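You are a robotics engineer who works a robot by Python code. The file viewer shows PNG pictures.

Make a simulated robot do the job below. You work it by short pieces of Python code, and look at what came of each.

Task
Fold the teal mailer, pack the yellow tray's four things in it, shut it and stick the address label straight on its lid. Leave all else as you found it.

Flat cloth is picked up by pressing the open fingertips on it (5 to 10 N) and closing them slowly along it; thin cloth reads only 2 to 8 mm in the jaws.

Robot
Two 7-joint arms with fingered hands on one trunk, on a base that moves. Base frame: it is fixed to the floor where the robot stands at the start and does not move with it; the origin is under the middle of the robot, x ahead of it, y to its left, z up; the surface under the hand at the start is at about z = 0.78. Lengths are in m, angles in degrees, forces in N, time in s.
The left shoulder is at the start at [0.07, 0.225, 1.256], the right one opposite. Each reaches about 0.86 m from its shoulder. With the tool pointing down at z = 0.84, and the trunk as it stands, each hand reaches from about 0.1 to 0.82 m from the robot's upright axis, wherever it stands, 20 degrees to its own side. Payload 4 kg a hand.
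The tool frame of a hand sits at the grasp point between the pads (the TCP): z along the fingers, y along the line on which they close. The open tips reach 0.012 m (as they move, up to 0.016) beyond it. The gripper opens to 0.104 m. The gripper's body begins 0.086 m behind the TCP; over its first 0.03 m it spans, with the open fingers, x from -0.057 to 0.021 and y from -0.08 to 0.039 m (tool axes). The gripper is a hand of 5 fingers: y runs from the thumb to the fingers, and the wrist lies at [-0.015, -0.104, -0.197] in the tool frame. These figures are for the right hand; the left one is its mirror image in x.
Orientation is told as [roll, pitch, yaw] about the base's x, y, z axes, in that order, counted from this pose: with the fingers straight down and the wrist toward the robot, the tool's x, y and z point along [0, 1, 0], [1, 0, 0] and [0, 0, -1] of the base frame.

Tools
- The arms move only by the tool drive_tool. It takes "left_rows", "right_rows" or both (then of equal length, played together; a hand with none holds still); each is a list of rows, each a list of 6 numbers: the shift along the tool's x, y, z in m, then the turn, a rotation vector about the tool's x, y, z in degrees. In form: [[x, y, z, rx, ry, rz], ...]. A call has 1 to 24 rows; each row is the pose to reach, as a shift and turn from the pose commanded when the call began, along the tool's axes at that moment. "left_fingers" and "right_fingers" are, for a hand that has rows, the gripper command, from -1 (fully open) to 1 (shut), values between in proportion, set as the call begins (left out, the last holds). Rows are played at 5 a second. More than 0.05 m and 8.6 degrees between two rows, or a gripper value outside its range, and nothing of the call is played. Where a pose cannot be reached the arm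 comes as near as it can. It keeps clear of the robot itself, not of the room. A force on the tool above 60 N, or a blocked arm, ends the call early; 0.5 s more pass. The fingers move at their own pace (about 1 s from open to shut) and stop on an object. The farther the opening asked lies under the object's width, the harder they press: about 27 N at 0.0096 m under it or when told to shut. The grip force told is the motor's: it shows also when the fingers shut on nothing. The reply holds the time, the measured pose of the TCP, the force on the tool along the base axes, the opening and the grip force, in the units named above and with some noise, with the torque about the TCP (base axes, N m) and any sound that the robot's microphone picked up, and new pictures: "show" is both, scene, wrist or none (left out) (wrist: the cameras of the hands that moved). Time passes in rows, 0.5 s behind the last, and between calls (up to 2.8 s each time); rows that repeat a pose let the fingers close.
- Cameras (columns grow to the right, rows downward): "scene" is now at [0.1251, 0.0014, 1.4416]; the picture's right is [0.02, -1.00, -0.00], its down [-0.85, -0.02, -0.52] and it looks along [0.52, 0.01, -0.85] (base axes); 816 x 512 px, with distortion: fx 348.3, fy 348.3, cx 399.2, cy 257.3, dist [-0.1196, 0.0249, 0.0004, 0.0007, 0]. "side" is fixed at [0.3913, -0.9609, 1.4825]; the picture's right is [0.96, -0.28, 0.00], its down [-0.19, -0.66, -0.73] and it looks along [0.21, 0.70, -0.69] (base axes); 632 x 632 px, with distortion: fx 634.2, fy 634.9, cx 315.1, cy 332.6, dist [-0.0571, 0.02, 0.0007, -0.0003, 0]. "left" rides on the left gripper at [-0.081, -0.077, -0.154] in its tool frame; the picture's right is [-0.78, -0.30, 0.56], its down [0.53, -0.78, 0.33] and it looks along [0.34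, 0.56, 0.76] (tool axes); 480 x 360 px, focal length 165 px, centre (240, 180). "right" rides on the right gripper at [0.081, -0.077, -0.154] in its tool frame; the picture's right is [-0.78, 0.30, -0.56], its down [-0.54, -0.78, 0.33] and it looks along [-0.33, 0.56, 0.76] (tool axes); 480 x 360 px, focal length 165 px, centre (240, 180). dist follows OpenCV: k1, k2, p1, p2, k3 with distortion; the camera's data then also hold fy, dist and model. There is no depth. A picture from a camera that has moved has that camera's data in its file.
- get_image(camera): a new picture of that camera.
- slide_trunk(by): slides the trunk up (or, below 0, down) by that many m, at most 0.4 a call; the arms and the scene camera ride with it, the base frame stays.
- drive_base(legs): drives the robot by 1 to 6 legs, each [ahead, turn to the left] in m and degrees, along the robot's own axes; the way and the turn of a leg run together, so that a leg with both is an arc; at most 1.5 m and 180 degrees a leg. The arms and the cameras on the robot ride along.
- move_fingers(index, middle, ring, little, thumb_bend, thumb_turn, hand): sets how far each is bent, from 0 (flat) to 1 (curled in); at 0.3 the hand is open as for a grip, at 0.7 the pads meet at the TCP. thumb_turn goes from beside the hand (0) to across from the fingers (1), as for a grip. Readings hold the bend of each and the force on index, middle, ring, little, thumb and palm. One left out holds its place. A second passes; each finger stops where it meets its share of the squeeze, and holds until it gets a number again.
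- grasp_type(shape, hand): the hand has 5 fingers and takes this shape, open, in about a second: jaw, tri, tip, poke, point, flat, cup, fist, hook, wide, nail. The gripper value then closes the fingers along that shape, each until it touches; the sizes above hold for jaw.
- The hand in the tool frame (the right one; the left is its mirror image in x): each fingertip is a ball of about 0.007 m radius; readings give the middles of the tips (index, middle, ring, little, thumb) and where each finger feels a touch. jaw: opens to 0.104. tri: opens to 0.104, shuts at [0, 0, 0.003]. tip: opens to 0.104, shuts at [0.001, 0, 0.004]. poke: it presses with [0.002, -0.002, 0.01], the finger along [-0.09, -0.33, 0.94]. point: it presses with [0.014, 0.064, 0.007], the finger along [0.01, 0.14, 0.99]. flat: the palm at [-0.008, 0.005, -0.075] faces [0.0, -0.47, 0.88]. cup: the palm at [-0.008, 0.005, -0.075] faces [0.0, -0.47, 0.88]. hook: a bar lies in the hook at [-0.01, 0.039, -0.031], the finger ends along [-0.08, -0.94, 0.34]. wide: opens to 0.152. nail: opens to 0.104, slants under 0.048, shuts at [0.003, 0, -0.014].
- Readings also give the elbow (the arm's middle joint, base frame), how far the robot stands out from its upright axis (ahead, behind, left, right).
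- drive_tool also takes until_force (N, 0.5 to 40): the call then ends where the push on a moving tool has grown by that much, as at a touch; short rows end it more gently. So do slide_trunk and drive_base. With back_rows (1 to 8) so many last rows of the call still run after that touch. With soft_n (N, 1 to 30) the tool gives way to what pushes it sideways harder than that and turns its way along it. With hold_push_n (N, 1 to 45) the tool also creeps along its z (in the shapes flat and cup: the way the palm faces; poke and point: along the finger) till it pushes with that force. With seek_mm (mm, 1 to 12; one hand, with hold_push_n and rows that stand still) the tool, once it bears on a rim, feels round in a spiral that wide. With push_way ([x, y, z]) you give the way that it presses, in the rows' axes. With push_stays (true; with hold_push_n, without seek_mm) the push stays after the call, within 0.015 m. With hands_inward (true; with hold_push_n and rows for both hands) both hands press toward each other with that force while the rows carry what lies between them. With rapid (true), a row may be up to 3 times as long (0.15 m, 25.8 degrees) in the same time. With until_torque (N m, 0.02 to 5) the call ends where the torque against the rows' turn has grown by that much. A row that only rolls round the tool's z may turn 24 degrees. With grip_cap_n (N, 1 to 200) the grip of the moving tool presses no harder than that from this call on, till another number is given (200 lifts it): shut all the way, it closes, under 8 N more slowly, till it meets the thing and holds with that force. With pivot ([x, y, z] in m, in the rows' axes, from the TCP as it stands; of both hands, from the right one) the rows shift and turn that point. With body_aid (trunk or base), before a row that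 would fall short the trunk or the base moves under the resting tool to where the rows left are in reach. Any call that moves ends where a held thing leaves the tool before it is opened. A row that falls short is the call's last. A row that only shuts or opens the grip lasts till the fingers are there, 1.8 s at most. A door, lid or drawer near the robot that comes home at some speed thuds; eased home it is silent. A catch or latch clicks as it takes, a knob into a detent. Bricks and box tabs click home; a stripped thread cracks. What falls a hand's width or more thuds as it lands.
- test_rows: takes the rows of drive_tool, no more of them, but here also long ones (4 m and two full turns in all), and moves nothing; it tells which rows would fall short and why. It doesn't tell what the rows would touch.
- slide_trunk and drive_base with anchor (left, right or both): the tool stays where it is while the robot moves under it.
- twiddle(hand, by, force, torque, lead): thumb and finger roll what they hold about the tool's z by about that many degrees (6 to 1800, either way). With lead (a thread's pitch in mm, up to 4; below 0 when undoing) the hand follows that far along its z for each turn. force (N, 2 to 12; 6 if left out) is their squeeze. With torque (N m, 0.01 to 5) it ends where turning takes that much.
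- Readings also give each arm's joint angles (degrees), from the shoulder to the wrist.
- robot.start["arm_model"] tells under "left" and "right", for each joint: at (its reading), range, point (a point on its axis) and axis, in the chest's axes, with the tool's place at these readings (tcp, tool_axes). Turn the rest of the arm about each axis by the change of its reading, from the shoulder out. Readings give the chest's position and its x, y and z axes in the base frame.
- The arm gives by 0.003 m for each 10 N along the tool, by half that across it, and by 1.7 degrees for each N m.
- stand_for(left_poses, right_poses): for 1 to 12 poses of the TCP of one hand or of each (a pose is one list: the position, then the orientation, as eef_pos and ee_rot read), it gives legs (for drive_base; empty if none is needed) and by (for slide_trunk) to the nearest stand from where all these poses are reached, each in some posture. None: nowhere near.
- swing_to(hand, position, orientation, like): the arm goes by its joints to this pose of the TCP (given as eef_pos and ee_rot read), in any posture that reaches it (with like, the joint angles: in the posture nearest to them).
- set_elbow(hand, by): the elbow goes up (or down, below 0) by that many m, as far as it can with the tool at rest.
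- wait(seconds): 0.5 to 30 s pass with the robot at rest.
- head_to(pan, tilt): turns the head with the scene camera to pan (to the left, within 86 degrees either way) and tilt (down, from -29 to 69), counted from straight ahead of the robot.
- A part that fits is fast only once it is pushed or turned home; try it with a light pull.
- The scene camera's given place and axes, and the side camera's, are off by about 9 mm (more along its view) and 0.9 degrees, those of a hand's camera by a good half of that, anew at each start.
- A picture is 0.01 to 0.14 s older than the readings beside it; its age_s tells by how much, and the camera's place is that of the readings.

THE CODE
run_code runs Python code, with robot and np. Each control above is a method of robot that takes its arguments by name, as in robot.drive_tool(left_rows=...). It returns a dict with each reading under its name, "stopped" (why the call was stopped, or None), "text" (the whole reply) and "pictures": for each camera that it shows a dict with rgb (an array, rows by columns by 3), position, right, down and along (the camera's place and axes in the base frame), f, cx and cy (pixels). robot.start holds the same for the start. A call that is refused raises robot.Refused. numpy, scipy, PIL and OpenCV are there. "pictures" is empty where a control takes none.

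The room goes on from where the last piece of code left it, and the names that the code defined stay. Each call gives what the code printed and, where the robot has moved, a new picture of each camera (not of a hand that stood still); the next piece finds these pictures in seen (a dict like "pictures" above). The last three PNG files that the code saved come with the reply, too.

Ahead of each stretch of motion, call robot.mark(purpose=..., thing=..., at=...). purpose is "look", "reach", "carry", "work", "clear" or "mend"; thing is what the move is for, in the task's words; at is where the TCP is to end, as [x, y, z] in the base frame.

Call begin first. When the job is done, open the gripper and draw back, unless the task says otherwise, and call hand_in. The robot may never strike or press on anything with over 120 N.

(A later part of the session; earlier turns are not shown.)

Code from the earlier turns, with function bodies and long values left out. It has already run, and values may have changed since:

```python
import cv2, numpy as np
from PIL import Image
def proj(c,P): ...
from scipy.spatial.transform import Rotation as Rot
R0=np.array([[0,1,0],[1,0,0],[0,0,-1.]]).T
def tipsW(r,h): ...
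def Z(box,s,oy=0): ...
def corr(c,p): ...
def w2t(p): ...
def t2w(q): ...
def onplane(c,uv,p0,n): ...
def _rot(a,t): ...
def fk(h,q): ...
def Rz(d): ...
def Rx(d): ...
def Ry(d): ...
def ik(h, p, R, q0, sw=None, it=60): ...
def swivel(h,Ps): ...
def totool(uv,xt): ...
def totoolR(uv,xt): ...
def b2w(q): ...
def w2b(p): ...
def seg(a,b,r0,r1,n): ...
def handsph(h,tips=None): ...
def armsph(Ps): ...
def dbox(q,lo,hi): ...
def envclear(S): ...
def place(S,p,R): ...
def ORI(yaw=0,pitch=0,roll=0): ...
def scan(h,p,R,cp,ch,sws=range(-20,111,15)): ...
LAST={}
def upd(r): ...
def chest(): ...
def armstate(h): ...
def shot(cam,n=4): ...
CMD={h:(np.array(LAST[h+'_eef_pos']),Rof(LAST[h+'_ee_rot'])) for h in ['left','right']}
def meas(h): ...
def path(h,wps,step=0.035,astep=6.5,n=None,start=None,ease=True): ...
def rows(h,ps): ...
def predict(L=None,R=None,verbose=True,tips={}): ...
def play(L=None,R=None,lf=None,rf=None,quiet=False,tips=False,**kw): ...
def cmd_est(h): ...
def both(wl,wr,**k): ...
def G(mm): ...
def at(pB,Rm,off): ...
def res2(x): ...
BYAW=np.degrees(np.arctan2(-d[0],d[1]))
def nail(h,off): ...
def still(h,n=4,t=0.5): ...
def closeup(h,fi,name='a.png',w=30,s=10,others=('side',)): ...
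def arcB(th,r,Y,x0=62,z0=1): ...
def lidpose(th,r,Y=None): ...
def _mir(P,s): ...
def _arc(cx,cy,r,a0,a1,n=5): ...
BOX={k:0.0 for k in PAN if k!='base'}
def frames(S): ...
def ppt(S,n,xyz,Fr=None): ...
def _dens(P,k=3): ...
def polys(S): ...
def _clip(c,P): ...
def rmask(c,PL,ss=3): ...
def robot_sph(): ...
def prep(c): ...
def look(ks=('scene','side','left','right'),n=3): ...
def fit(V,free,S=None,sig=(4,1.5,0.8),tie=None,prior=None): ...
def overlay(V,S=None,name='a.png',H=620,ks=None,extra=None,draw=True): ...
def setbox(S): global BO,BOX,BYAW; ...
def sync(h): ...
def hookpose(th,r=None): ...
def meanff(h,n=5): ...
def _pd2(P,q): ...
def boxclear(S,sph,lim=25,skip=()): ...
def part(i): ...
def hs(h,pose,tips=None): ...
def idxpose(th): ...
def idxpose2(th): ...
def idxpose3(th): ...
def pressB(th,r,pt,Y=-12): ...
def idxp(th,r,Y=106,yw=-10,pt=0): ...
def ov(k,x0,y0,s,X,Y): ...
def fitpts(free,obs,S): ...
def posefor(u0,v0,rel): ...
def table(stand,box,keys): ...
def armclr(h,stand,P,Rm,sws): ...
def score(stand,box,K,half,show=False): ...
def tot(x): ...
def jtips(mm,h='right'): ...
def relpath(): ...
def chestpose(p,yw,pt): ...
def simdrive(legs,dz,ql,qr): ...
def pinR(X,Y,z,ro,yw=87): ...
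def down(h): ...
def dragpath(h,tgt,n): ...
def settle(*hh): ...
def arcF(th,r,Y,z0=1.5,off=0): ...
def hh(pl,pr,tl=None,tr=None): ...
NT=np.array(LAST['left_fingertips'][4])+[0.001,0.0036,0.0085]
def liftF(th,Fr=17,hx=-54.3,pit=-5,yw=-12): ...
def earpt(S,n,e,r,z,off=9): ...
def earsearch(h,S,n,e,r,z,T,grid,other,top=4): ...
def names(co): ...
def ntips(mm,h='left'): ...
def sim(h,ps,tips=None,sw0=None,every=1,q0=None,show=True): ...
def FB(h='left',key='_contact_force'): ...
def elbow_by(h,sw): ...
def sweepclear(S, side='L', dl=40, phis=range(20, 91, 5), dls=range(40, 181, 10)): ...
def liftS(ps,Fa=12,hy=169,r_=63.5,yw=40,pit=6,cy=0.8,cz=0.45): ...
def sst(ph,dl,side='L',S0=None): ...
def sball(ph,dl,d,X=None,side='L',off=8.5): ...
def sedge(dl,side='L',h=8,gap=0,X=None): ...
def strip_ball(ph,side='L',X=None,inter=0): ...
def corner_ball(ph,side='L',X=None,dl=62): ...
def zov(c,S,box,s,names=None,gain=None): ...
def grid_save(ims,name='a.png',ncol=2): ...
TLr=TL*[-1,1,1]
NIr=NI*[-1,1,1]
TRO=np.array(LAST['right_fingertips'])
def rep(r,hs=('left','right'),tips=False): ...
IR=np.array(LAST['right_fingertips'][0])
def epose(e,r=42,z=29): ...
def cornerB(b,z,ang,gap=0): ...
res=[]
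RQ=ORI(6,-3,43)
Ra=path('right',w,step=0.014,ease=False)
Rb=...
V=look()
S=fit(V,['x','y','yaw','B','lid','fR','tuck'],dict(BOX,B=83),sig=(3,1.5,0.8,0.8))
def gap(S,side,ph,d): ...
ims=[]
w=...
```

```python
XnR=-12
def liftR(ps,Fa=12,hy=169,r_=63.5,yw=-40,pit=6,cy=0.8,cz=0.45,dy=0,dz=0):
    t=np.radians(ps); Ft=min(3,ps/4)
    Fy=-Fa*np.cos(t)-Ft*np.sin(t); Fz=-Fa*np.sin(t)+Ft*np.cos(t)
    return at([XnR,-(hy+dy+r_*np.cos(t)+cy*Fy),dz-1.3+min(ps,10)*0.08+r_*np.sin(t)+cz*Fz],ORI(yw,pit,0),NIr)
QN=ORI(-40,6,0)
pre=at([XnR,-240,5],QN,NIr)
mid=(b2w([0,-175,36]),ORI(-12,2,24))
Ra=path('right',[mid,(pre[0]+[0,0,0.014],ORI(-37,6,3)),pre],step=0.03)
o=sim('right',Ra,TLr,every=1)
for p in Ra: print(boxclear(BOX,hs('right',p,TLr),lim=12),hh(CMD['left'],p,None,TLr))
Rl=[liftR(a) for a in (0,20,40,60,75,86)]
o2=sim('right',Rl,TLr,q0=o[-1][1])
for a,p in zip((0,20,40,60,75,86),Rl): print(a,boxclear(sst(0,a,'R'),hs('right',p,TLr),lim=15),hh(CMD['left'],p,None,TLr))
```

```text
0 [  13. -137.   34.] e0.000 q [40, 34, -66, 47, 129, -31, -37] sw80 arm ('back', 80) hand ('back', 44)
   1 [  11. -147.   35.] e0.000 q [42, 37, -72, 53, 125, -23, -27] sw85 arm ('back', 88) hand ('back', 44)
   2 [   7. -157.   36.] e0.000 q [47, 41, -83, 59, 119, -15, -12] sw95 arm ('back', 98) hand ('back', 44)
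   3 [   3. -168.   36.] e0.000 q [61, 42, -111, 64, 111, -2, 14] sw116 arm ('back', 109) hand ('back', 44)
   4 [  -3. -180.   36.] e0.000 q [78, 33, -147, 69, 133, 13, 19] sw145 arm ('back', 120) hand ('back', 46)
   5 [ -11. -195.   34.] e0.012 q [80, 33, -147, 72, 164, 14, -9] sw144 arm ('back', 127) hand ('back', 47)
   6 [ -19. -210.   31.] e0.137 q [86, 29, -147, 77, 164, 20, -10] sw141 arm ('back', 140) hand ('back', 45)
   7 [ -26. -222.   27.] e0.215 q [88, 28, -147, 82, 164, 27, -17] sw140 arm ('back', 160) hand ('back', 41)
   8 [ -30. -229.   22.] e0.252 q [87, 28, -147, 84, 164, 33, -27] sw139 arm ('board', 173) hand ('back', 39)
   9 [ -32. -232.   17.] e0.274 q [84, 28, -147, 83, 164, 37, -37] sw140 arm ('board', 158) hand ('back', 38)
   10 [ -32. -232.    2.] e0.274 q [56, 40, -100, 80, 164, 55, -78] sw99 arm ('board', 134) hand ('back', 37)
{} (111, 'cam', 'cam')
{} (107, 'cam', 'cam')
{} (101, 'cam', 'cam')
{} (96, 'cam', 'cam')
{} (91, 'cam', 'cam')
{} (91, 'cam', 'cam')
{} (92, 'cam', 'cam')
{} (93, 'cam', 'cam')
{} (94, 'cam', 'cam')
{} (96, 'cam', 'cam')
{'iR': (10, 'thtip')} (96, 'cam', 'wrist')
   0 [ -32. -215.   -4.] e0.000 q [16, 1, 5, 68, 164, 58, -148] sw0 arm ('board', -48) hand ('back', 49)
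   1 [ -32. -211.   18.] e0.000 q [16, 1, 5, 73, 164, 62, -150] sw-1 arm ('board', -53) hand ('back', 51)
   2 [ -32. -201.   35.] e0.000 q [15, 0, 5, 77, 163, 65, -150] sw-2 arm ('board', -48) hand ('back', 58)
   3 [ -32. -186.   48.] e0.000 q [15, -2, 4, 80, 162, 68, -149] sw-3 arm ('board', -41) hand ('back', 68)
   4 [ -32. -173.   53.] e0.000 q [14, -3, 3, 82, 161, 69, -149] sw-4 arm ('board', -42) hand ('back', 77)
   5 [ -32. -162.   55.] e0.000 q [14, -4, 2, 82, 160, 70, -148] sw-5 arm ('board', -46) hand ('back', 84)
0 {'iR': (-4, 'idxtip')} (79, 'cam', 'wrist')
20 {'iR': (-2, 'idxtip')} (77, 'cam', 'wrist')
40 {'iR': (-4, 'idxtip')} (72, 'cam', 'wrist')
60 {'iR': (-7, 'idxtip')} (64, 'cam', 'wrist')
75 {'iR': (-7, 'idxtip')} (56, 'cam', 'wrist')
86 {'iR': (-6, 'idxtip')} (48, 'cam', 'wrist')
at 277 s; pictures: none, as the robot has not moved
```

```python
print([j['range'] for j in robot.start['arm_model']['right']['joints']] if 'joints' in robot.start['arm_model']['right'] else robot.start['arm_model']['right'])
print('NT',NT)
cp_,Rc_=chest()
def scan(h,p,q0,sws):
    for sw in sws:
        q,e=ik(h,Rc_.T@(p[0]-cp_),Rc_.T@p[1],np.array(q0,float),sw=sw); Ps=fk(h,q)[2]
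        a={k:int(v*1000) for k,v in envclear(armsph(Ps@Rc_.T+cp_)).items()}
        print('   sw',sw,'e%.3f'%e,np.round(q).astype(int).tolist(),a)
for yw in (-40,-30,-20):
    print('yaw',yw); scan('right',liftR(0,yw=yw),[40,30,-60,70,30,-40,20],(45,60,75,90,105))
```

```text
{'at': [73.5, 63.75, -84.93, 137.39, 41.93, -79.16, 77.44], 'range': [[-66.0, 170.0], [-23.0, 147.0], [-147.0, 147.0], [2.0, 144.0], [-164.0, 164.0], [-115.0, 115.0], [-172.0, 172.0]], 'point': [[0.0698, -0.1549, 0.0001], [0.0698, -0.2249, 0.0001], [0.1118, -0.3137, -0.0123], [0.2274, -0.512, -0.0447], [0.2744, -0.4226, -0.0511], [0.3344, -0.2206, -0.0557], [0.3675, -0.2207, -0.0996]], 'axis': [[0.0, -1.0, 0.0001], [-0.2839, -0.0001, -0.9588], [0.4241, -0.8969, -0.1255], [0.2068, -0.039, 0.9776], [0.2848, 0.9583, -0.022], [0.7793, -0.2181, 0.5874], [0.6018, -0.001, -0.7987]], 'slides': [False, False, False, False, False, False, False], 'tcp': [0.4388, -0.2058, -0.2529], 'tool_axes': [[0.0011, 1.0, -0.0004], [1.0, -0.0011, -0.0001], [-0.0001, -0.0004, -1.0]]}
NT [ 0.0006 -0.0228 -0.0066]
yaw -40
   sw 45 e0.000 [23, 25, -35, 68, 6, -60, 62] {'wall': 414, 'back': 158, 'board': -3, 'disp': 267}
   sw 60 e0.000 [29, 31, -50, 68, 13, -59, 72] {'wall': 414, 'back': 158, 'board': 37, 'disp': 273}
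   sw 75 e0.000 [37, 35, -67, 68, 20, -56, 82] {'wall': 414, 'back': 158, 'board': 78, 'disp': 274}
   sw 90 e0.000 [47, 37, -86, 68, 26, -53, 91] {'wall': 414, 'back': 158, 'board': 112, 'disp': 274}
   sw 105 e0.000 [57, 36, -104, 68, 32, -48, 101] {'wall': 414, 'back': 158, 'board': 144, 'disp': 274}
yaw -30
   sw 45 e0.000 [21, 26, -32, 69, 10, -55, 49] {'wall': 432, 'back': 152, 'board': -6, 'disp': 277}
   sw 60 e0.000 [27, 32, -48, 69, 16, -53, 59] {'wall': 432, 'back': 152, 'board': 34, 'disp': 284}
   sw 75 e0.000 [35, 37, -65, 69, 21, -50, 70] {'wall': 432, 'back': 152, 'board': 76, 'disp': 285}
   sw 90 e0.000 [45, 39, -84, 69, 26, -47, 81] {'wall': 432, 'back': 152, 'board': 111, 'disp': 285}
   sw 105 e0.000 [56, 39, -103, 69, 31, -42, 92] {'wall': 432, 'back': 152, 'board': 144, 'disp': 285}
yaw -20
   sw 45 e0.000 [20, 27, -29, 69, 16, -50, 34] {'wall': 448, 'back': 143, 'board': -7, 'disp': 289}
   sw 60 e0.000 [26, 33, -45, 69, 21, -48, 45] {'wall': 448, 'back': 143, 'board': 32, 'disp': 297}
   sw 75 e0.000 [34, 38, -62, 69, 26, -44, 56] {'wall': 448, 'back': 143, 'board': 74, 'disp': 298}
   sw 90 e0.000 [44, 41, -81, 69, 29, -40, 68] {'wall': 448, 'back': 143, 'board': 110, 'disp': 298}
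   sw 105 e0.000 [55, 41, -101, 69, 32, -36, 80] {'wall': 448, 'back': 143, 'board': 143, 'disp': 298}
at 277 s; pictures: none, as the robot has not moved
```

```python
def ypr(Rm):
    a=Rot.from_matrix(Rz(-BYAW)@Rm@R0.T).as_euler('ZYX',degrees=True); return np.round(a,1)
def jpath(h,goal,qg0,sw,n,posf=None,q0=None):
    cp_,Rc_=chest(); qa=np.array(LAST[h+'_joint angles'] if q0 is None else q0,float)
    qg,e=ik(h,Rc_.T@(goal[0]-cp_),Rc_.T@goal[1],np.array(qg0,float),sw=sw); out=[]
    t=np.arange(1,n+1)/n; t=t-0.2*np.sin(2*np.pi*t)/(2*np.pi)
    for f in t:
        tt,T_,_,_=fk(h,qa+(qg-qa)*f); out.append((Rc_@tt+cp_,Rc_@T_))
    return out,t,qg
J,tt,qg=jpath('right',pre,[35,37,-65,69,21,-50,70],76,10)
for p in J: print(np.round(w2b(p[0])),ypr(p[1]))
p0=CMD['right'][0]
Ra=[(p0+(pre[0]-p0)*f+np.array([0,0,0.016*np.sin(np.pi*f**1.5)])+Rz(BYAW)@np.array([-0.004,-0.012,0])*np.sin(np.pi*f),p[1]) for f,p in zip(tt,J)]
Ra[-1]=pre
o=sim('right',Ra,TLr)
for i,p in enumerate(Ra): print(boxclear(BOX,hs('right',p,TLr if i>3 else None),lim=14),hh(CMD['left'],p,None,TLr),np.round(np.degrees(Rot.from_matrix(p[1].T@(Ra[i-1] if i else CMD['right'])[1]).magnitude()),1))
```

```text
[  -3. -120.   26.] [ 6.   3.8 39.5]
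[ -21. -118.   16.] [ 6.2  9.9 38. ]
[ -38. -121.    6.] [ 4.9 16.3 35. ]
[ -53. -130.   -5.] [ 1.  22.3 29.8]
[ -64. -145.  -15.] [-5.9 26.3 22.4]
[ -68. -164.  -21.] [-14.8  26.9  13.9]
[ -65. -184.  -21.] [-23.4  24.    6.6]
[ -56. -203.  -17.] [-30.5  18.8   2.1]
[ -45. -219.   -9.] [-35.8  12.6   0. ]
[ -32. -232.    2.] [-40.   6.  -0.]
   0 [  11. -140.   31.] e0.000 q [44, 29, -66, 35, 130, -42, -39] sw79 arm ('back', 56) hand ('back', 39)
   1 [   6. -152.   31.] e0.000 q [47, 29, -71, 33, 127, -45, -32] sw83 arm ('back', 42) hand ('back', 32)
   2 [  -0. -165.   31.] e0.000 q [51, 29, -77, 32, 123, -47, -23] sw88 arm ('back', 33) hand ('back', 27)
   3 [  -6. -179.   32.] e0.000 q [54, 31, -84, 36, 117, -46, -10] sw93 arm ('back', 30) hand ('back', 23)
   4 [ -12. -192.   32.] e0.000 q [58, 33, -93, 42, 109, -44, 6] sw100 arm ('back', 36) hand ('back', 21)
   5 [ -18. -203.   30.] e0.000 q [62, 35, -102, 49, 99, -40, 25] sw107 arm ('back', 51) hand ('back', 23)
   6 [ -22. -213.   25.] e0.000 q [66, 35, -112, 56, 86, -37, 47] sw114 arm ('back', 73) hand ('back', 29)
   7 [ -26. -220.   18.] e0.000 q [69, 35, -119, 62, 70, -36, 71] sw119 arm ('back', 97) hand ('back', 37)
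   8 [ -29. -226.   11.] e0.000 q [69, 35, -122, 66, 53, -38, 92] sw121 arm ('back', 122) hand ('back', 36)
   9 [ -32. -232.    2.] e0.000 q [67, 35, -122, 69, 38, -42, 109] sw120 arm ('back', 146) hand ('back', 37)
{} (131, 'cam', 'cam') 5.9
{'oR': (9, 'idxtip')} (144, 'cam', 'cam') 6.3
{'oR': (3, 'idxtip'), 'sR': (6, 'idxtip'), 'iR': (11, 'idxtip')} (154, 'cam', 'cam') 7.1
{'oR': (3, 'idxtip'), 'sR': (-1, 'idxtip'), 'iR': (-2, 'idxtip')} (159, 'cam', 'cam') 8.0
{} (157, 'cam', 'cam') 8.8
{} (149, 'cam', 'cam') 9.1
{} (138, 'cam', 'cam') 9.1
{'iR': (13, 'idxtip')} (125, 'cam', 'cam') 8.6
{'iR': (10, 'idxtip')} (112, 'cam', 'cam') 8.1
{'iR': (10, 'thtip')} (96, 'cam', 'wrist') 7.8
at 277 s; pictures: none, as the robot has not moved
```

```python
J,tt,qg=jpath('right',pre,[35,37,-65,69,21,-50,70],76,12)
Ra=[]
for f,p in zip(tt,J):
    y_,p_,r_=ypr(p[1]); lin=-2+8*f; p_=lin+0.72*(p_-lin)
    Ra.append((p0+(pre[0]-p0)*f+np.array([0,0,0.016*np.sin(np.pi*f**1.3)])+Rz(BYAW)@np.array([-0.026,0.004,0])*np.sin(np.pi*f**0.8)+[0,0,0.006*np.sin(np.pi*f**0.6)],ORI(y_,p_,r_)))
Ra[-1]=pre
o=sim('right',Ra,TLr)
for i,p in enumerate(Ra): print(boxclear(BOX,hs('right',p,TLr if i>3 else None),lim=14),hh(CMD['left'],p,None,TLr),np.round(np.degrees(Rot.from_matrix(p[1].T@(Ra[i-1] if i else CMD['right'])[1]).magnitude()),1))
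print(robot.test_rows(right_rows=rows('right',Ra))['text'])
```

```text
0 [   3. -134.   35.] e0.000 q [41, 33, -66, 43, 130, -38, -38] sw79 arm ('back', 69) hand ('back', 49)
   1 [  -7. -140.   37.] e0.000 q [43, 35, -70, 45, 128, -38, -32] sw83 arm ('back', 66) hand ('back', 51)
   2 [ -16. -148.   38.] e0.000 q [45, 37, -75, 49, 124, -38, -24] sw88 arm ('back', 65) hand ('back', 52)
   3 [ -23. -156.   39.] e0.000 q [49, 39, -81, 53, 119, -36, -14] sw93 arm ('back', 67) hand ('back', 52)
   4 [ -29. -166.   39.] e0.000 q [53, 41, -89, 57, 112, -33, 0] sw99 arm ('back', 72) hand ('back', 52)
   5 [ -33. -176.   38.] e0.000 q [59, 42, -100, 62, 101, -30, 19] sw105 arm ('back', 82) hand ('back', 52)
   6 [ -35. -187.   35.] e0.000 q [65, 41, -110, 66, 87, -28, 41] sw112 arm ('back', 94) hand ('back', 52)
   7 [ -36. -197.   30.] e0.000 q [69, 39, -116, 68, 72, -30, 62] sw116 arm ('back', 106) hand ('back', 52)
   8 [ -35. -207.   23.] e0.000 q [69, 38, -118, 69, 61, -34, 78] sw117 arm ('back', 118) hand ('back', 53)
   9 [ -34. -216.   16.] e0.000 q [68, 37, -119, 69, 52, -38, 89] sw117 arm ('back', 128) hand ('back', 47)
   10 [ -33. -224.    9.] e0.000 q [67, 36, -118, 69, 44, -41, 98] sw117 arm ('back', 137) hand ('back', 42)
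   11 [ -32. -232.    2.] e0.000 q [65, 36, -118, 69, 37, -44, 107] sw116 arm ('back', 146) hand ('back', 37)
{} (120, 'cam', 'cam') 3.7
{} (125, 'cam', 'cam') 3.9
{} (127, 'cam', 'cam') 4.4
{'oR': (14, 'idxtip')} (126, 'cam', 'cam') 5.2
{} (123, 'cam', 'cam') 6.5
{} (116, 'cam', 'cam') 7.6
{} (109, 'cam', 'cam') 8.4
{} (104, 'cam', 'cam') 8.1
{} (101, 'cam', 'cam') 7.2
{'iR': (14, 'idxtip')} (100, 'cam', 'cam') 6.2
{'iR': (9, 'idxtip')} (100, 'cam', 'cam') 5.4
{'iR': (10, 'thtip')} (96, 'cam', 'wrist') 5.2
every row is in reach
right fingertips at the last pose, as now bent (base frame): [[0.88, -0.33, 0.774], [0.824, -0.328, 0.83], [0.817, -0.343, 0.838], [0.813, -0.353, 0.844], [0.766, -0.306, 0.787]]
at 277 s; pictures: scene, side
```

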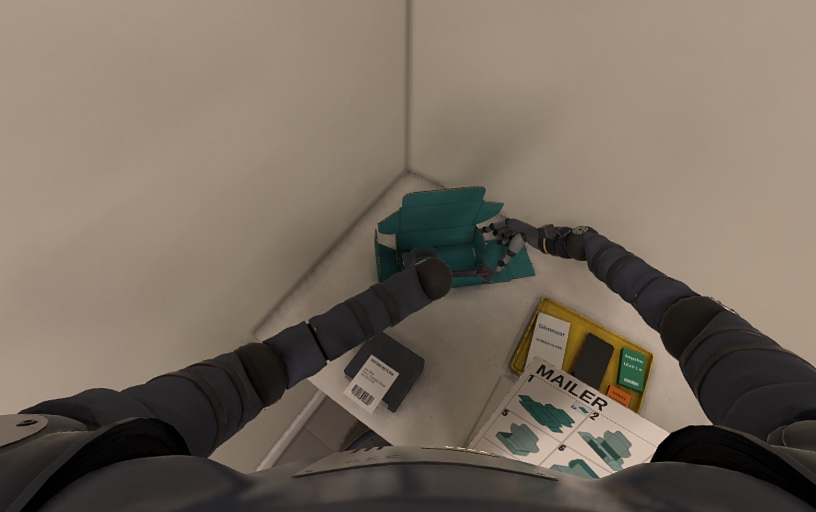

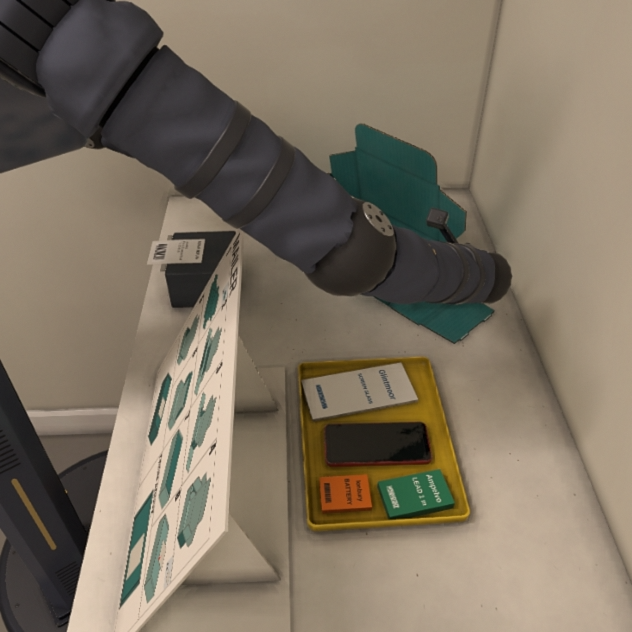

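```python
robot.mark(purpose='reach',thing='teal mailer: right side panel',at=list(map(float,pre[0])))
r=play(R=Ra,rf=G(36),tips=True)
print(LAST['right_fingertips'],'nail',nail('right',NIr),ypr(meas('right')[1]))
V=look(('scene','side','right'))
S=fit(V,['x','y','yaw'],BOX,sig=(1.5,0.8))
c=V['right']; u,v=proj(c,b2w([XnR,-236,0]))[0].astype(int) if proj(c,b2w([XnR,-236,0])).ndim>1 else proj(c,b2w([XnR,-236,0])).astype(int)
a=zov(c,BOX,(u-60,v-45,u+60,v+45),7,names=['iR','sR'])
c=V['side']; u,v=proj(c,np.array([b2w([XnR,-236,0])]))[0].astype(int)
b=zov(c,BOX,(u-60,v-45,u+60,v+45),7,names=['iR','sR'])
Image.fromarray(np.hstack([a,b])).save('a.png')
```

```text
t 280.0 stopped None
  right B [ -33.3 -232.1    2.8] rot [0.3, 6.0, -12.8] FB [ 0.31 -0.05 -1.  ] w 0.0368 ff [0.0, 0.0, 0.0, 0.0, 0.0, 0.1] q [65.2, 36.0, -118.5, 69.4, 37.1, -43.6, 107.8] sw 118 ('back', 148)
    tips B [[-11.5, -247.8, 13.7], [-38.1, -239.7, 50.2], [-50.9, -250.4, 58.0], [-58.5, -257.9, 65.1], [-51.3, -216.1, 19.5]]
[[0.0021, 0.0255, -0.0136], [-0.0087, -0.0038, -0.0473], [-0.0251, -0.0074, -0.0549], [-0.0357, -0.0091, -0.0619], [0.0007, -0.0257, -0.0141]] nail [ -13.3 -240.2    5.6] [-40.1   6.    0.3]
fit {'x': 745.8, 'y': -99.5, 'yaw': 27.2} sd [0.1 0.1 0. ] rms 0.079
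at 280 s; pictures: scene, right, side, a.png
```

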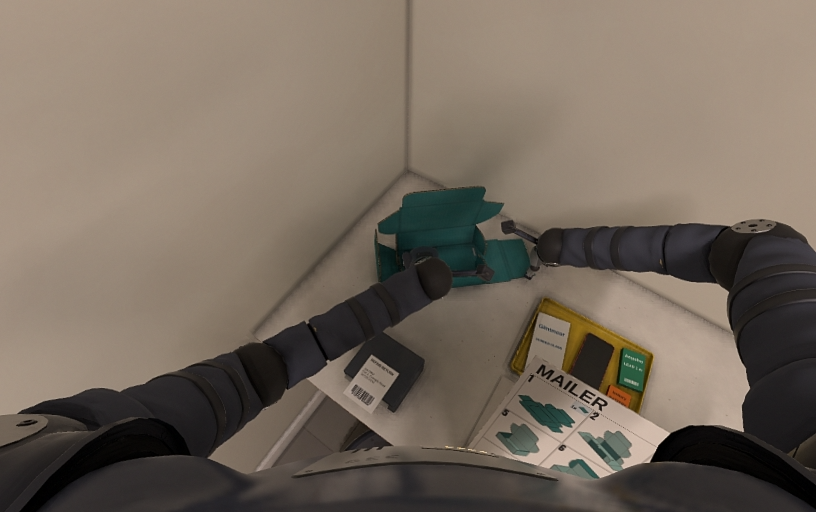

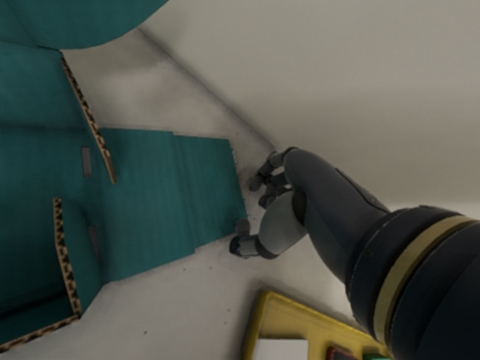

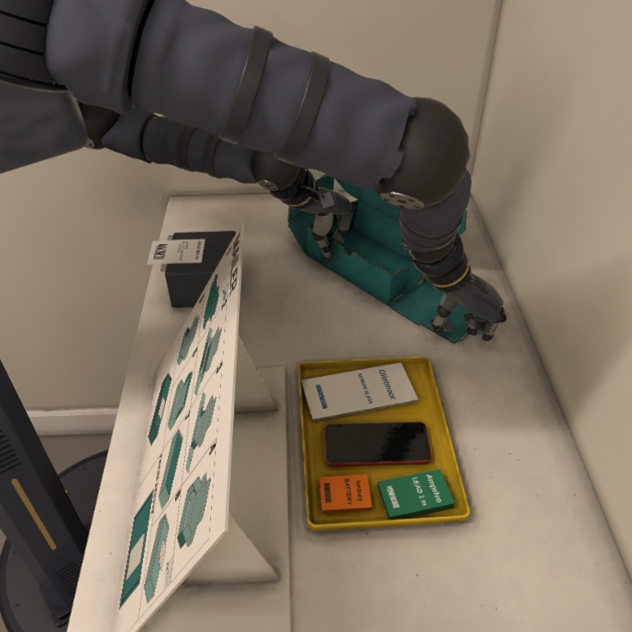

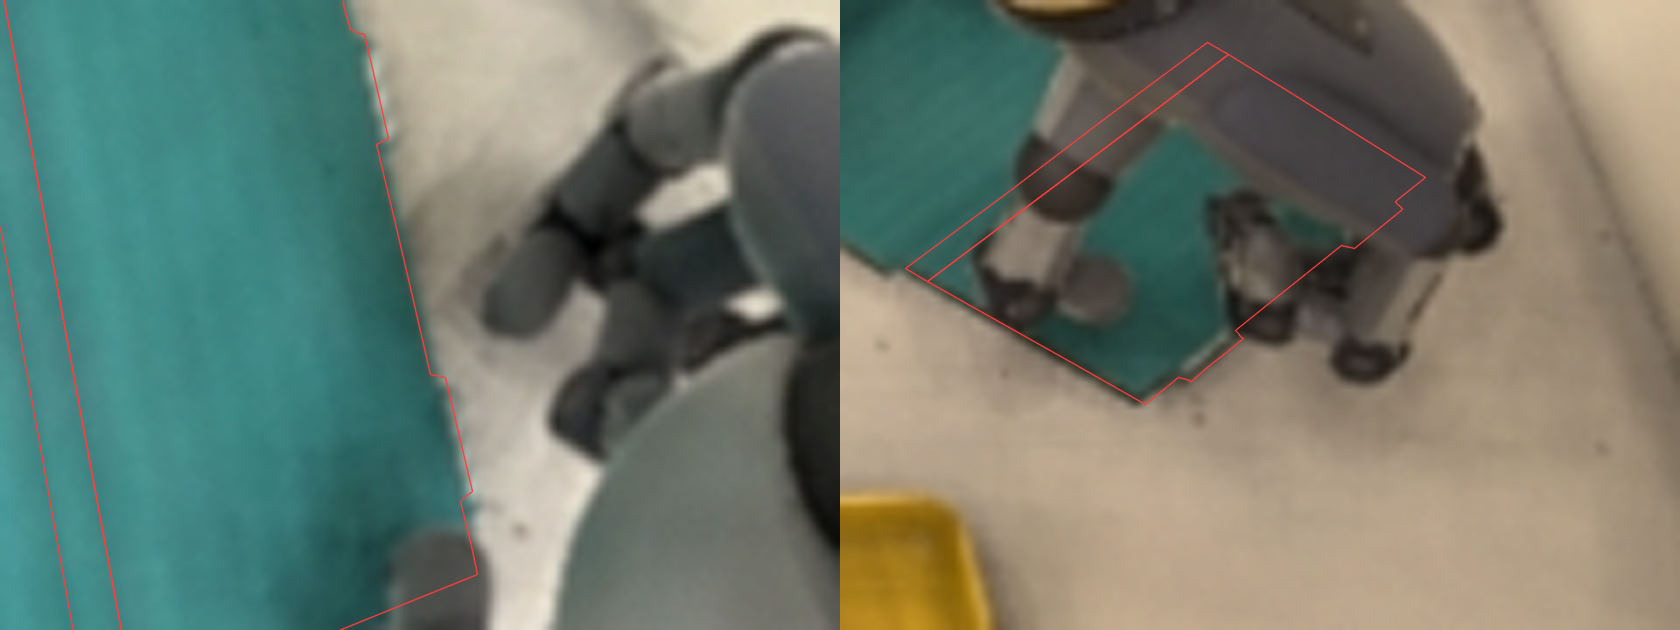

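```python
setbox(dict(BOX,x=746.1,y=-99.1,yaw=27.2)); QN=CMD['right'][1]
n0=w2b(CMD['right'][0]+QN@NIr); print(n0)
robot.mark(purpose='reach',thing='teal mailer: right side panel',at=list(map(float,at([n0[0],-238.5,0],QN,NIr)[0])))
r=play(R=[at([n0[0],-238.5,z],QN,NIr) for z in (2.5,0.5,-1,-2.5,-4)],until_force=2.5)
print('nail',nail('right',NIr),LAST['right_fingertips'][0])
```

```text
[ -10.30675737 -239.12680333    5.        ]
t 281.8 stopped stopped in row 5 (right hand): the force on the tool changed by as much as was asked; the commanded pose now lies on the row's line, as far along as the tool got
  right B [ -30.8 -229.6   -5.7] rot [0.3, 6.0, -12.8] FB [-1.17 -0.52  1.5 ] w 0.0368 ff [1.8, 0.1, 0.0, 0.1, 0.0, 0.1] q [64.2, 35.1, -118.2, 67.7, 36.9, -43.0, 107.7] sw 117 ('back', 148)
    touch [[0.0054, 0.023, -0.0068], None, None, None, None]
nail [ -10.8 -237.8   -2.9] [0.0021, 0.0255, -0.0136]
at 282 s; pictures: scene, right, side
```

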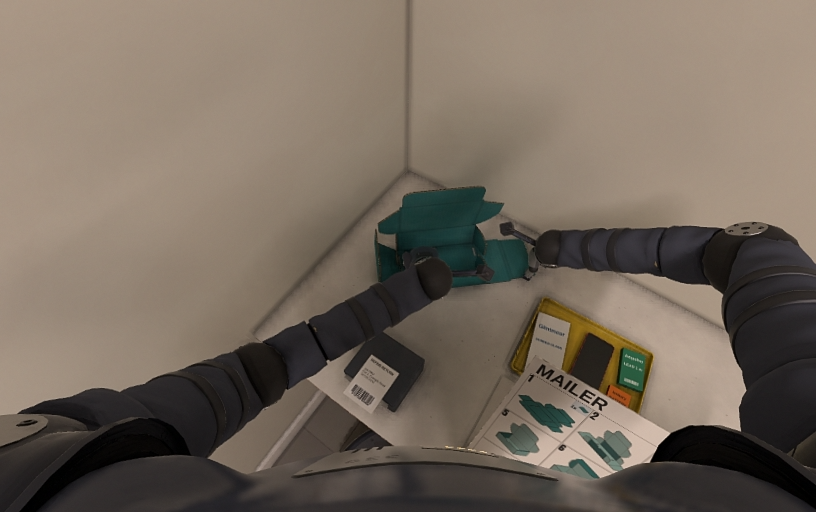

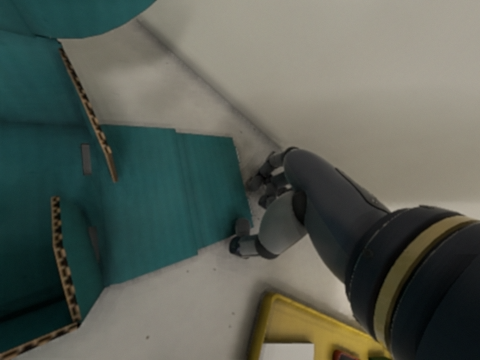

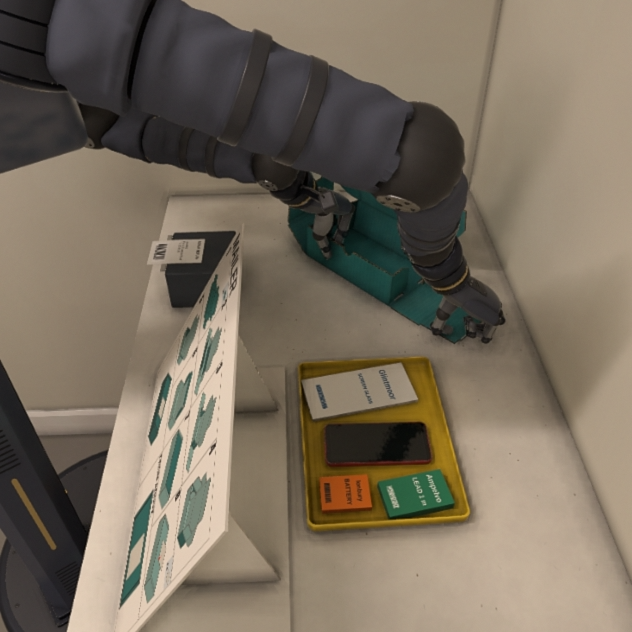

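```python
print('touch pt',nail('right',LAST['right_touch'][0]), 'cmd',np.round(w2b(CMD['right'][0]+CMD['right'][1]@NIr),1))
XnR=-11
CMD['right']=(CMD['right'][0],QN)
zc=-3.4
robot.mark(purpose='work',thing='teal mailer: right inner wall',at=list(map(float,at([XnR,-224,zc],QN,NIr)[0])))
r=play(R=[at([XnR,y,zc],QN,NIr) for y in (-235,-232,-229,-226,-224,-224,-224)])
print('nail',nail('right',NIr),LAST['right_fingertips'][0],'mean',FB('right','_mean force'),'touch pt',nail('right',LAST['right_touch'][0]),'left',FB('left'))
closeup('right',0)
```

```text
touch pt [  -9.2 -240.7   -1.3] cmd [ -10.7 -237.7   -3.3]
t 283.2 stopped None
  right B [ -32.4 -219.    -2.4] rot [0.0, 5.9, -13.2] FB [-0.1  -5.23  1.  ] w 0.0373 ff [8.0, 0.1, 0.1, 0.0, 0.0, 0.0] q [64.1, 34.6, -117.6, 68.9, 36.3, -45.0, 108.7] sw 116 ('back', 156)
    touch [[0.0035, 0.0234, -0.0074], None, None, None, None]
nail [ -12.5 -227.3    0.4] [0.0011, 0.0274, -0.0136] mean [-1.   -4.27  1.85] touch pt [ -11.8 -231.9    2.6] left [-0.89  4.17 28.1 ]
at 283 s; pictures: scene, right, side, a.png
```

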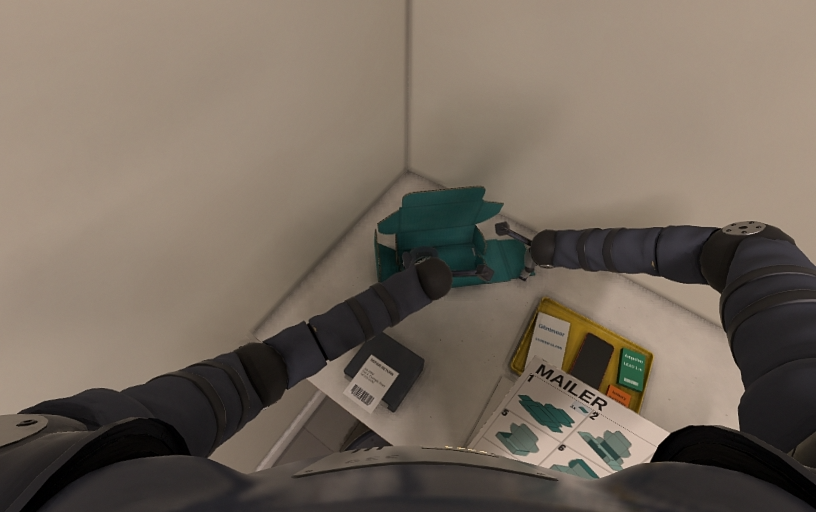

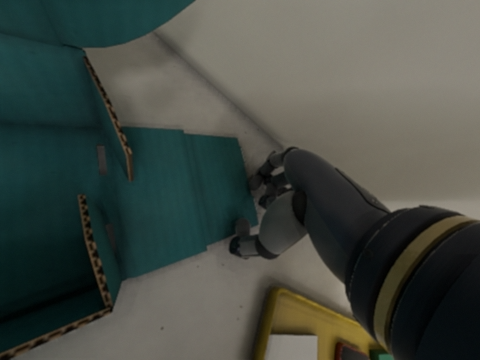

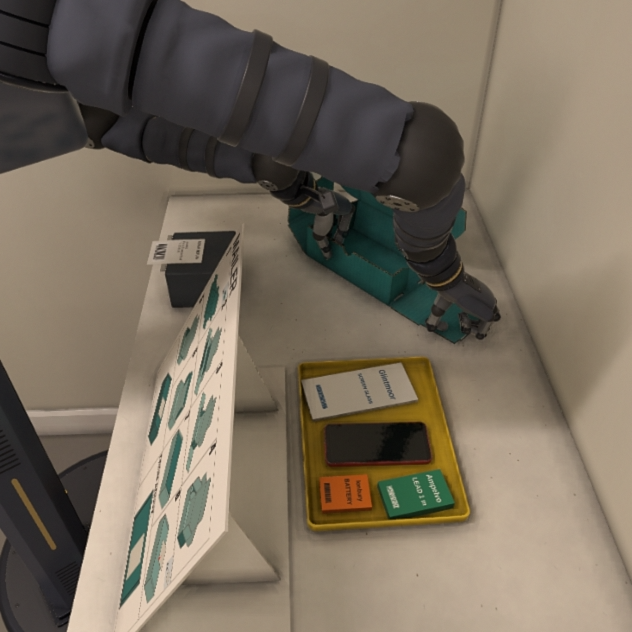

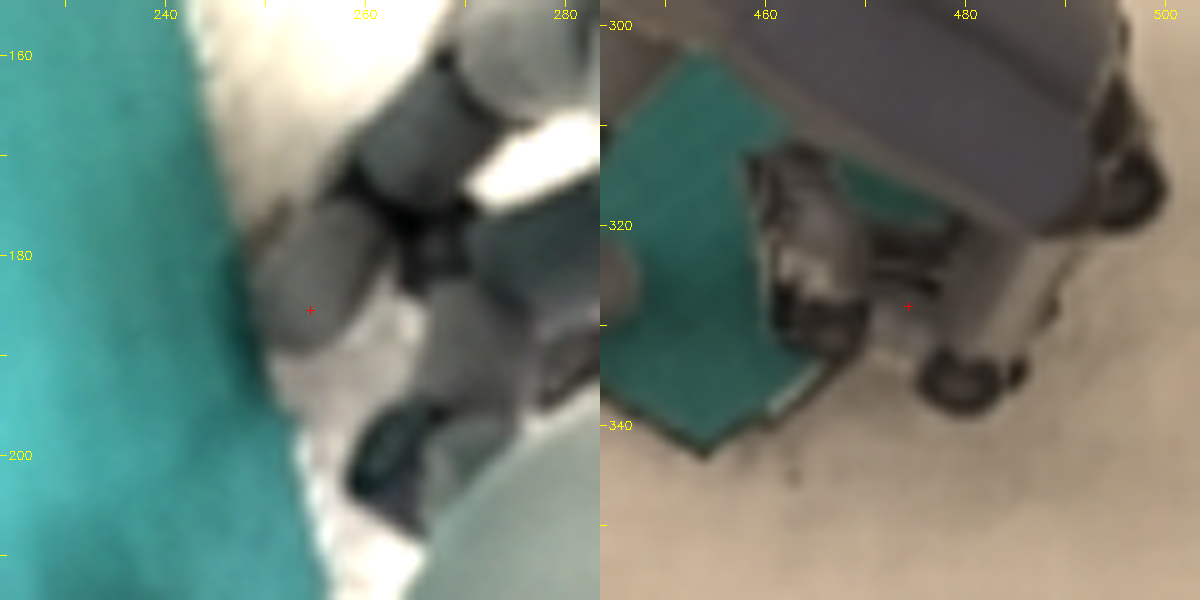

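```python
r=play(R=[at([XnR,y,zc-0.6],QN,NIr) for y in (-222,-220,-220,-220)])
print('nail',nail('right',NIr),LAST['right_fingertips'][0],'mean',FB('right','_mean force'),'touch pt',nail('right',LAST['right_touch'][0]),'left',FB('left'),LAST['right_moment'],LAST['chest position'])
closeup('right',0,w=22,s=14)
```

```text
t 284.2 stopped None
  right B [ -31.1 -219.8   -3.7] rot [-0.1, 5.6, -13.5] FB [ -0.34 -10.06   2.5 ] w 0.0384 ff [13.6, 0.0, 0.0, 0.0, 0.1, 0.0] q [63.9, 34.4, -117.4, 68.8, 36.0, -45.5, 109.1] sw 116 ('board', 156)
    touch [[0.0044, 0.0241, -0.0087], None, None, None, None]
nail [ -11.3 -228.1   -0.8] [0.0011, 0.0274, -0.0136] mean [ 0.29 -9.79  1.62] touch pt [  -9.4 -232.6    2.6] left [-1.06  5.6  29.1 ] [0.05, -0.03, -0.2] [0.1858, -0.2134, 1.3412]
at 284 s; pictures: scene, side, a.png
```

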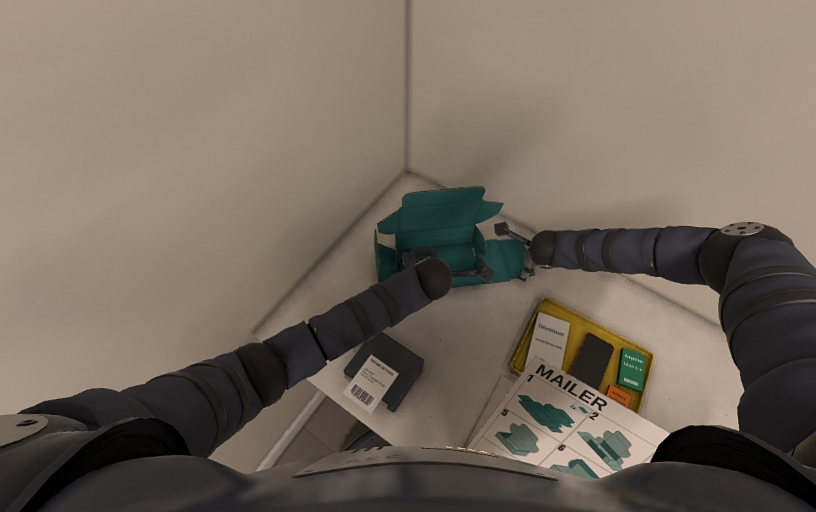

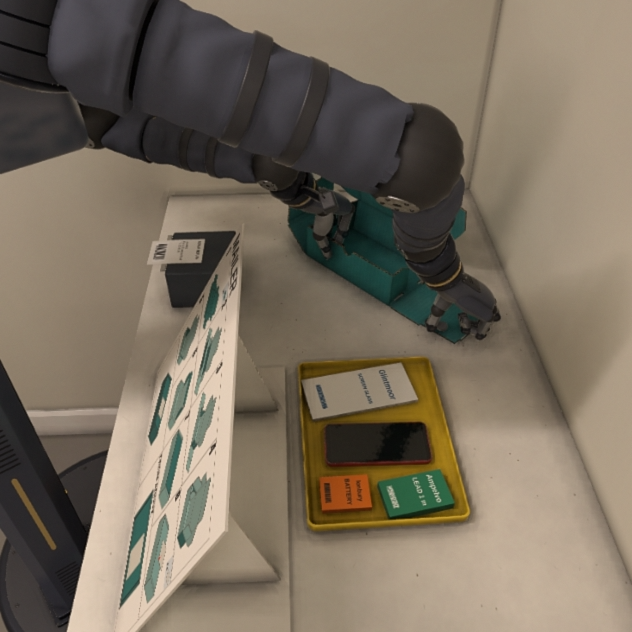

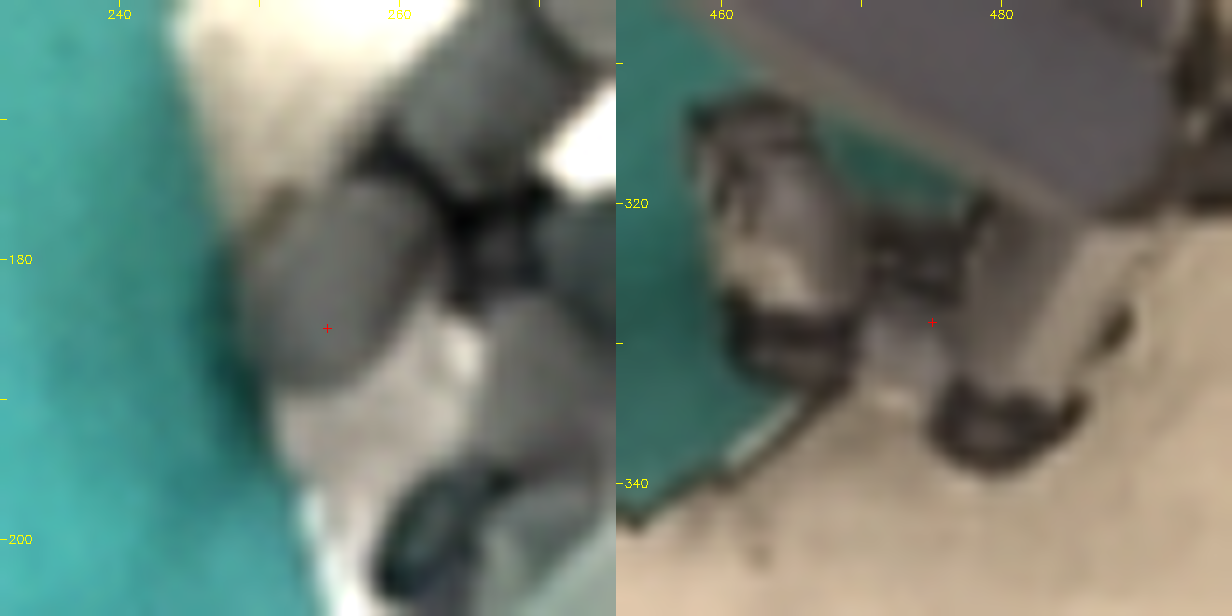

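```python
QN0=QN.copy()
def lR(a,Fa=12): 
    p,Q=liftR(a,Fa=Fa,dy=-4.0,dz=-2.7); return (p+(Q-QN0)@NIr,QN0)
angs=(0,3,7,12,19,27,36,46,56,66,75,83,89)
Rl=[lR(a) for a in angs]
print(np.round(w2b(Rl[0][0]+QN0@NIr),1),np.round(w2b(CMD['right'][0]+CMD['right'][1]@NIr),1),hh(CMD['left'],Rl[-1]))
robot.mark(purpose='work',thing='teal mailer: right inner wall',at=list(map(float,Rl[-1][0])))
r=play(R=Rl)
print('nail',nail('right',NIr),'left',FB('left'))
V=look()
def tieR(T): T['iR']=T['sR']
S=fit(V,['x','y','yaw','sR'],dict(BOX,sR=44,iR=44),tie=tieR)
overlay(V,S)
```

```text
[ -11.  -218.9   -4. ] [ -11. -220.   -4.] (42, 'cam', 'wrist')
t 287.2 stopped None
  right B [ -32.8 -154.9   56.2] rot [0.1, 6.1, -12.6] FB [-0.66 -2.81  0.5 ] w 0.0365 ff [1.7, 0.1, 0.1, 0.1, 0.0, 0.1] q [69.5, 34.7, -115.3, 83.1, 37.1, -58.0, 111.1] sw 109 ('board', 148)
    touch [[0.0054, 0.0219, -0.0083], None, None, None, None]
nail [ -12.9 -163.    58.9] left [-0.63  4.03 28.4 ]
fit {'x': 747.3, 'y': -100.2, 'yaw': 28.1, 'sR': 48.4} sd [0.1 0.1 0.1 0.1] rms 0.085
at 287 s; pictures: scene, right, side, a.png
```

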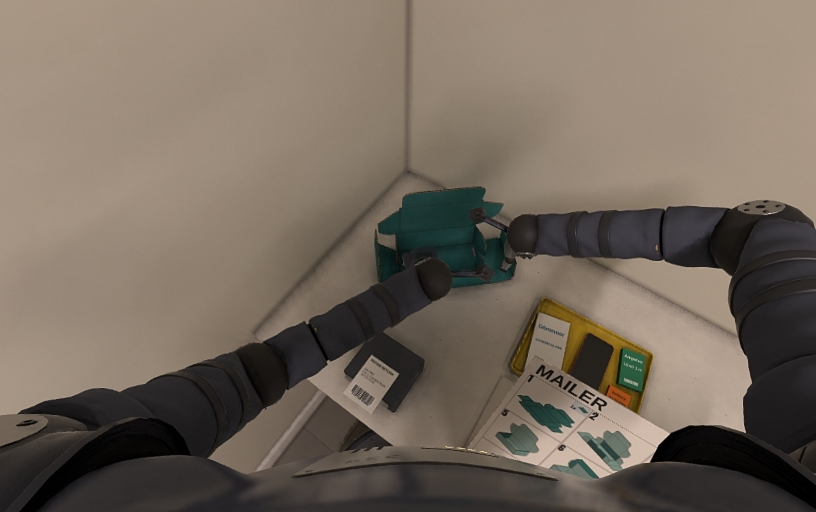

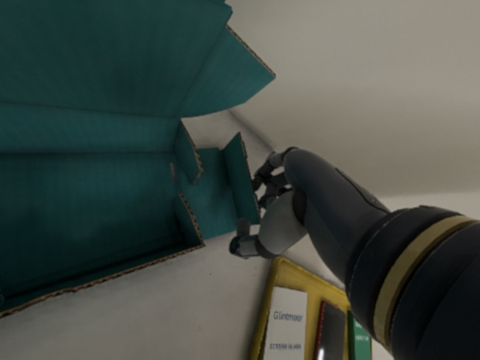

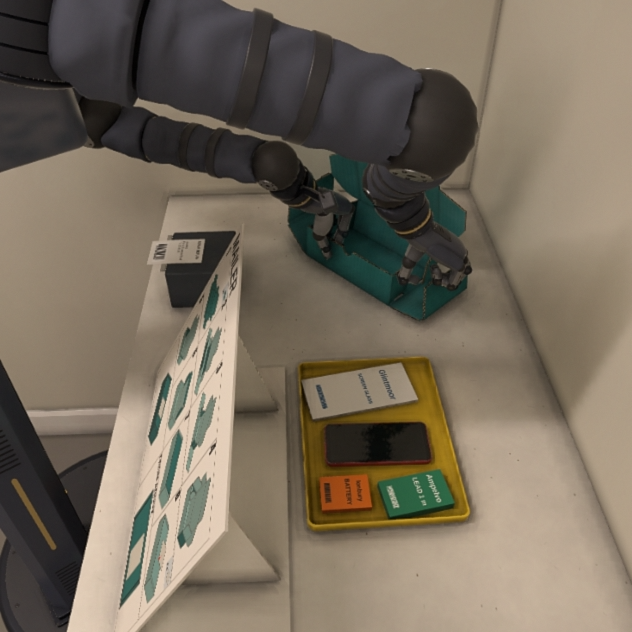

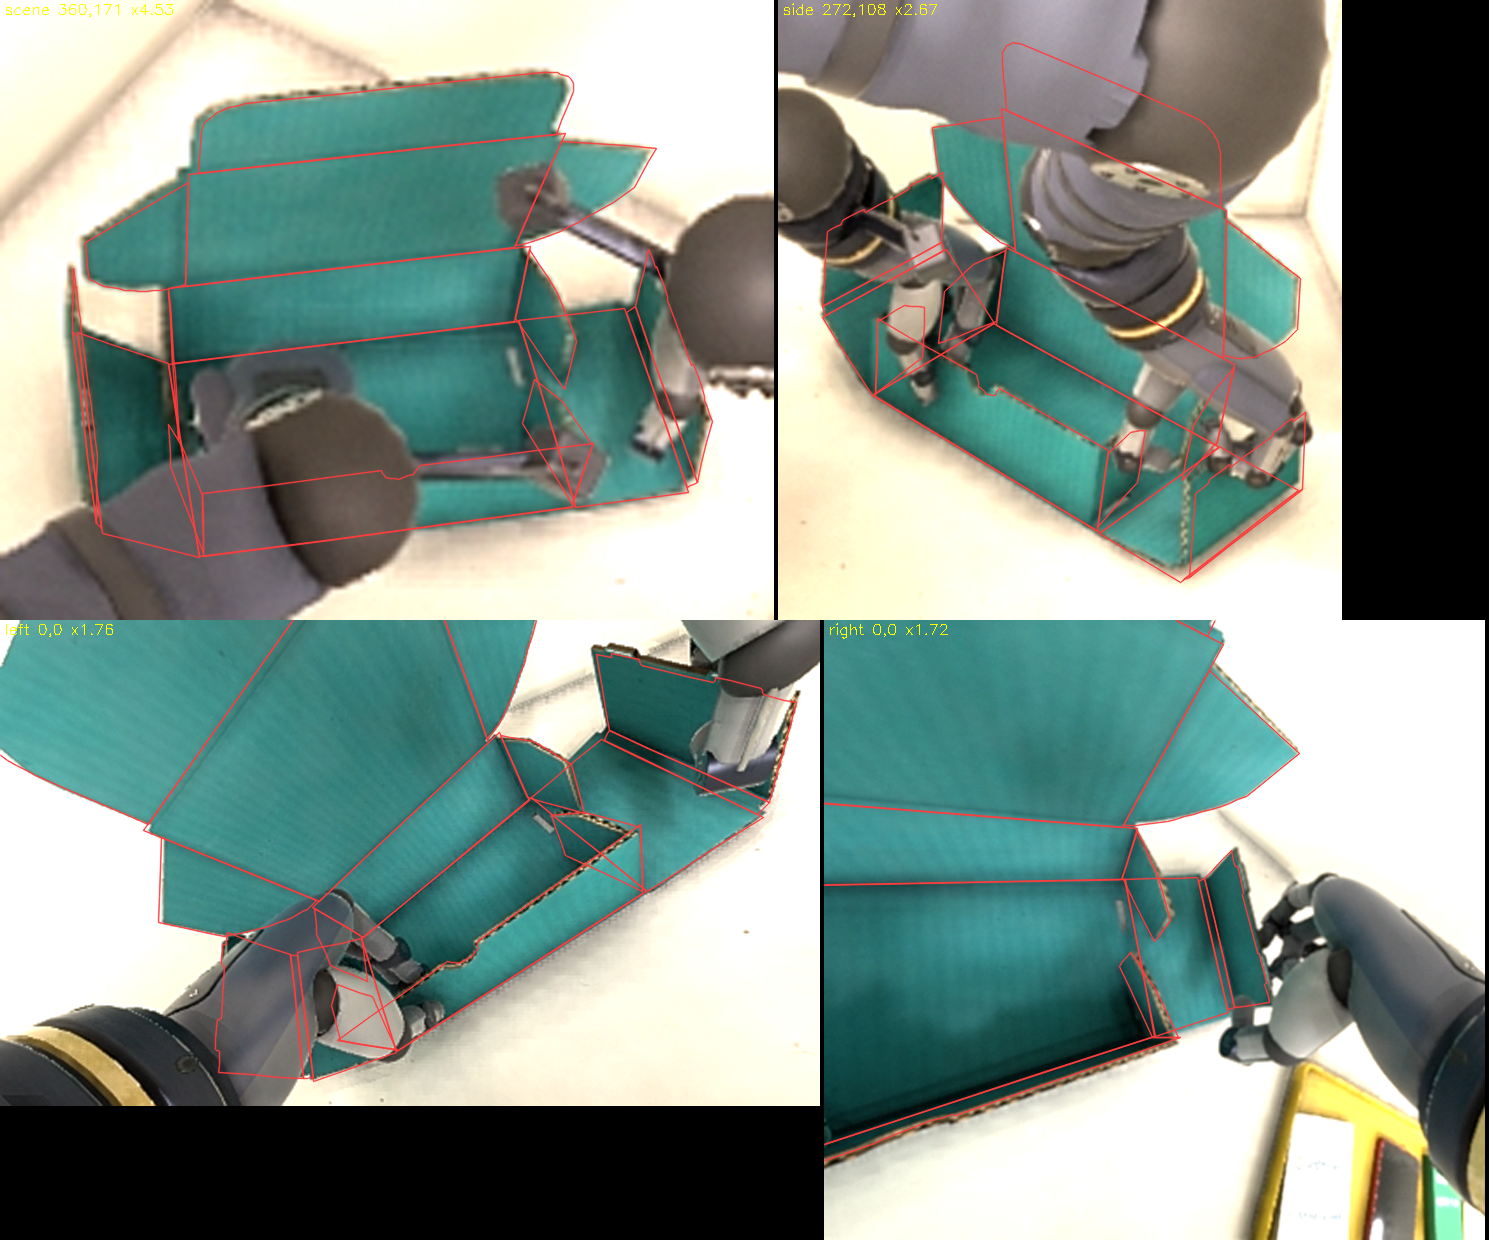

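```python
S=fit(V,['x','y','yaw','sR','oR','B','lid'],dict(BOX,sR=44,iR=44,oR=5),tie=tieR,sig=(2,1,0.8,0.8))
overlay(V,S)
print('cmd',np.round(w2b(CMD['right'][0]),1),'meas',np.round(w2b(meas('right')[0]),1),'est',np.round(w2b(cmd_est('right')[0]),1))
print(TRO)
```

```text
fit {'x': 747.0, 'y': -99.8, 'yaw': 27.8, 'sR': 46.8, 'oR': 6.1, 'B': 83.0, 'lid': 17.5} sd [0.1 0.1 0.1 0.2 0.5 0.1 0.1] rms 0.073
cmd [ -31.  -155.5   52.1] meas [ -32.8 -154.9   56.2] est [ -32.8 -154.5   56. ]
[[-0.0002  0.0594  0.0015]
 [-0.0087 -0.0033 -0.0467]
 [-0.0251 -0.0074 -0.0549]
 [-0.0359 -0.009  -0.0606]
 [ 0.0001 -0.0593  0.0013]]
at 287 s; pictures: a.png
```

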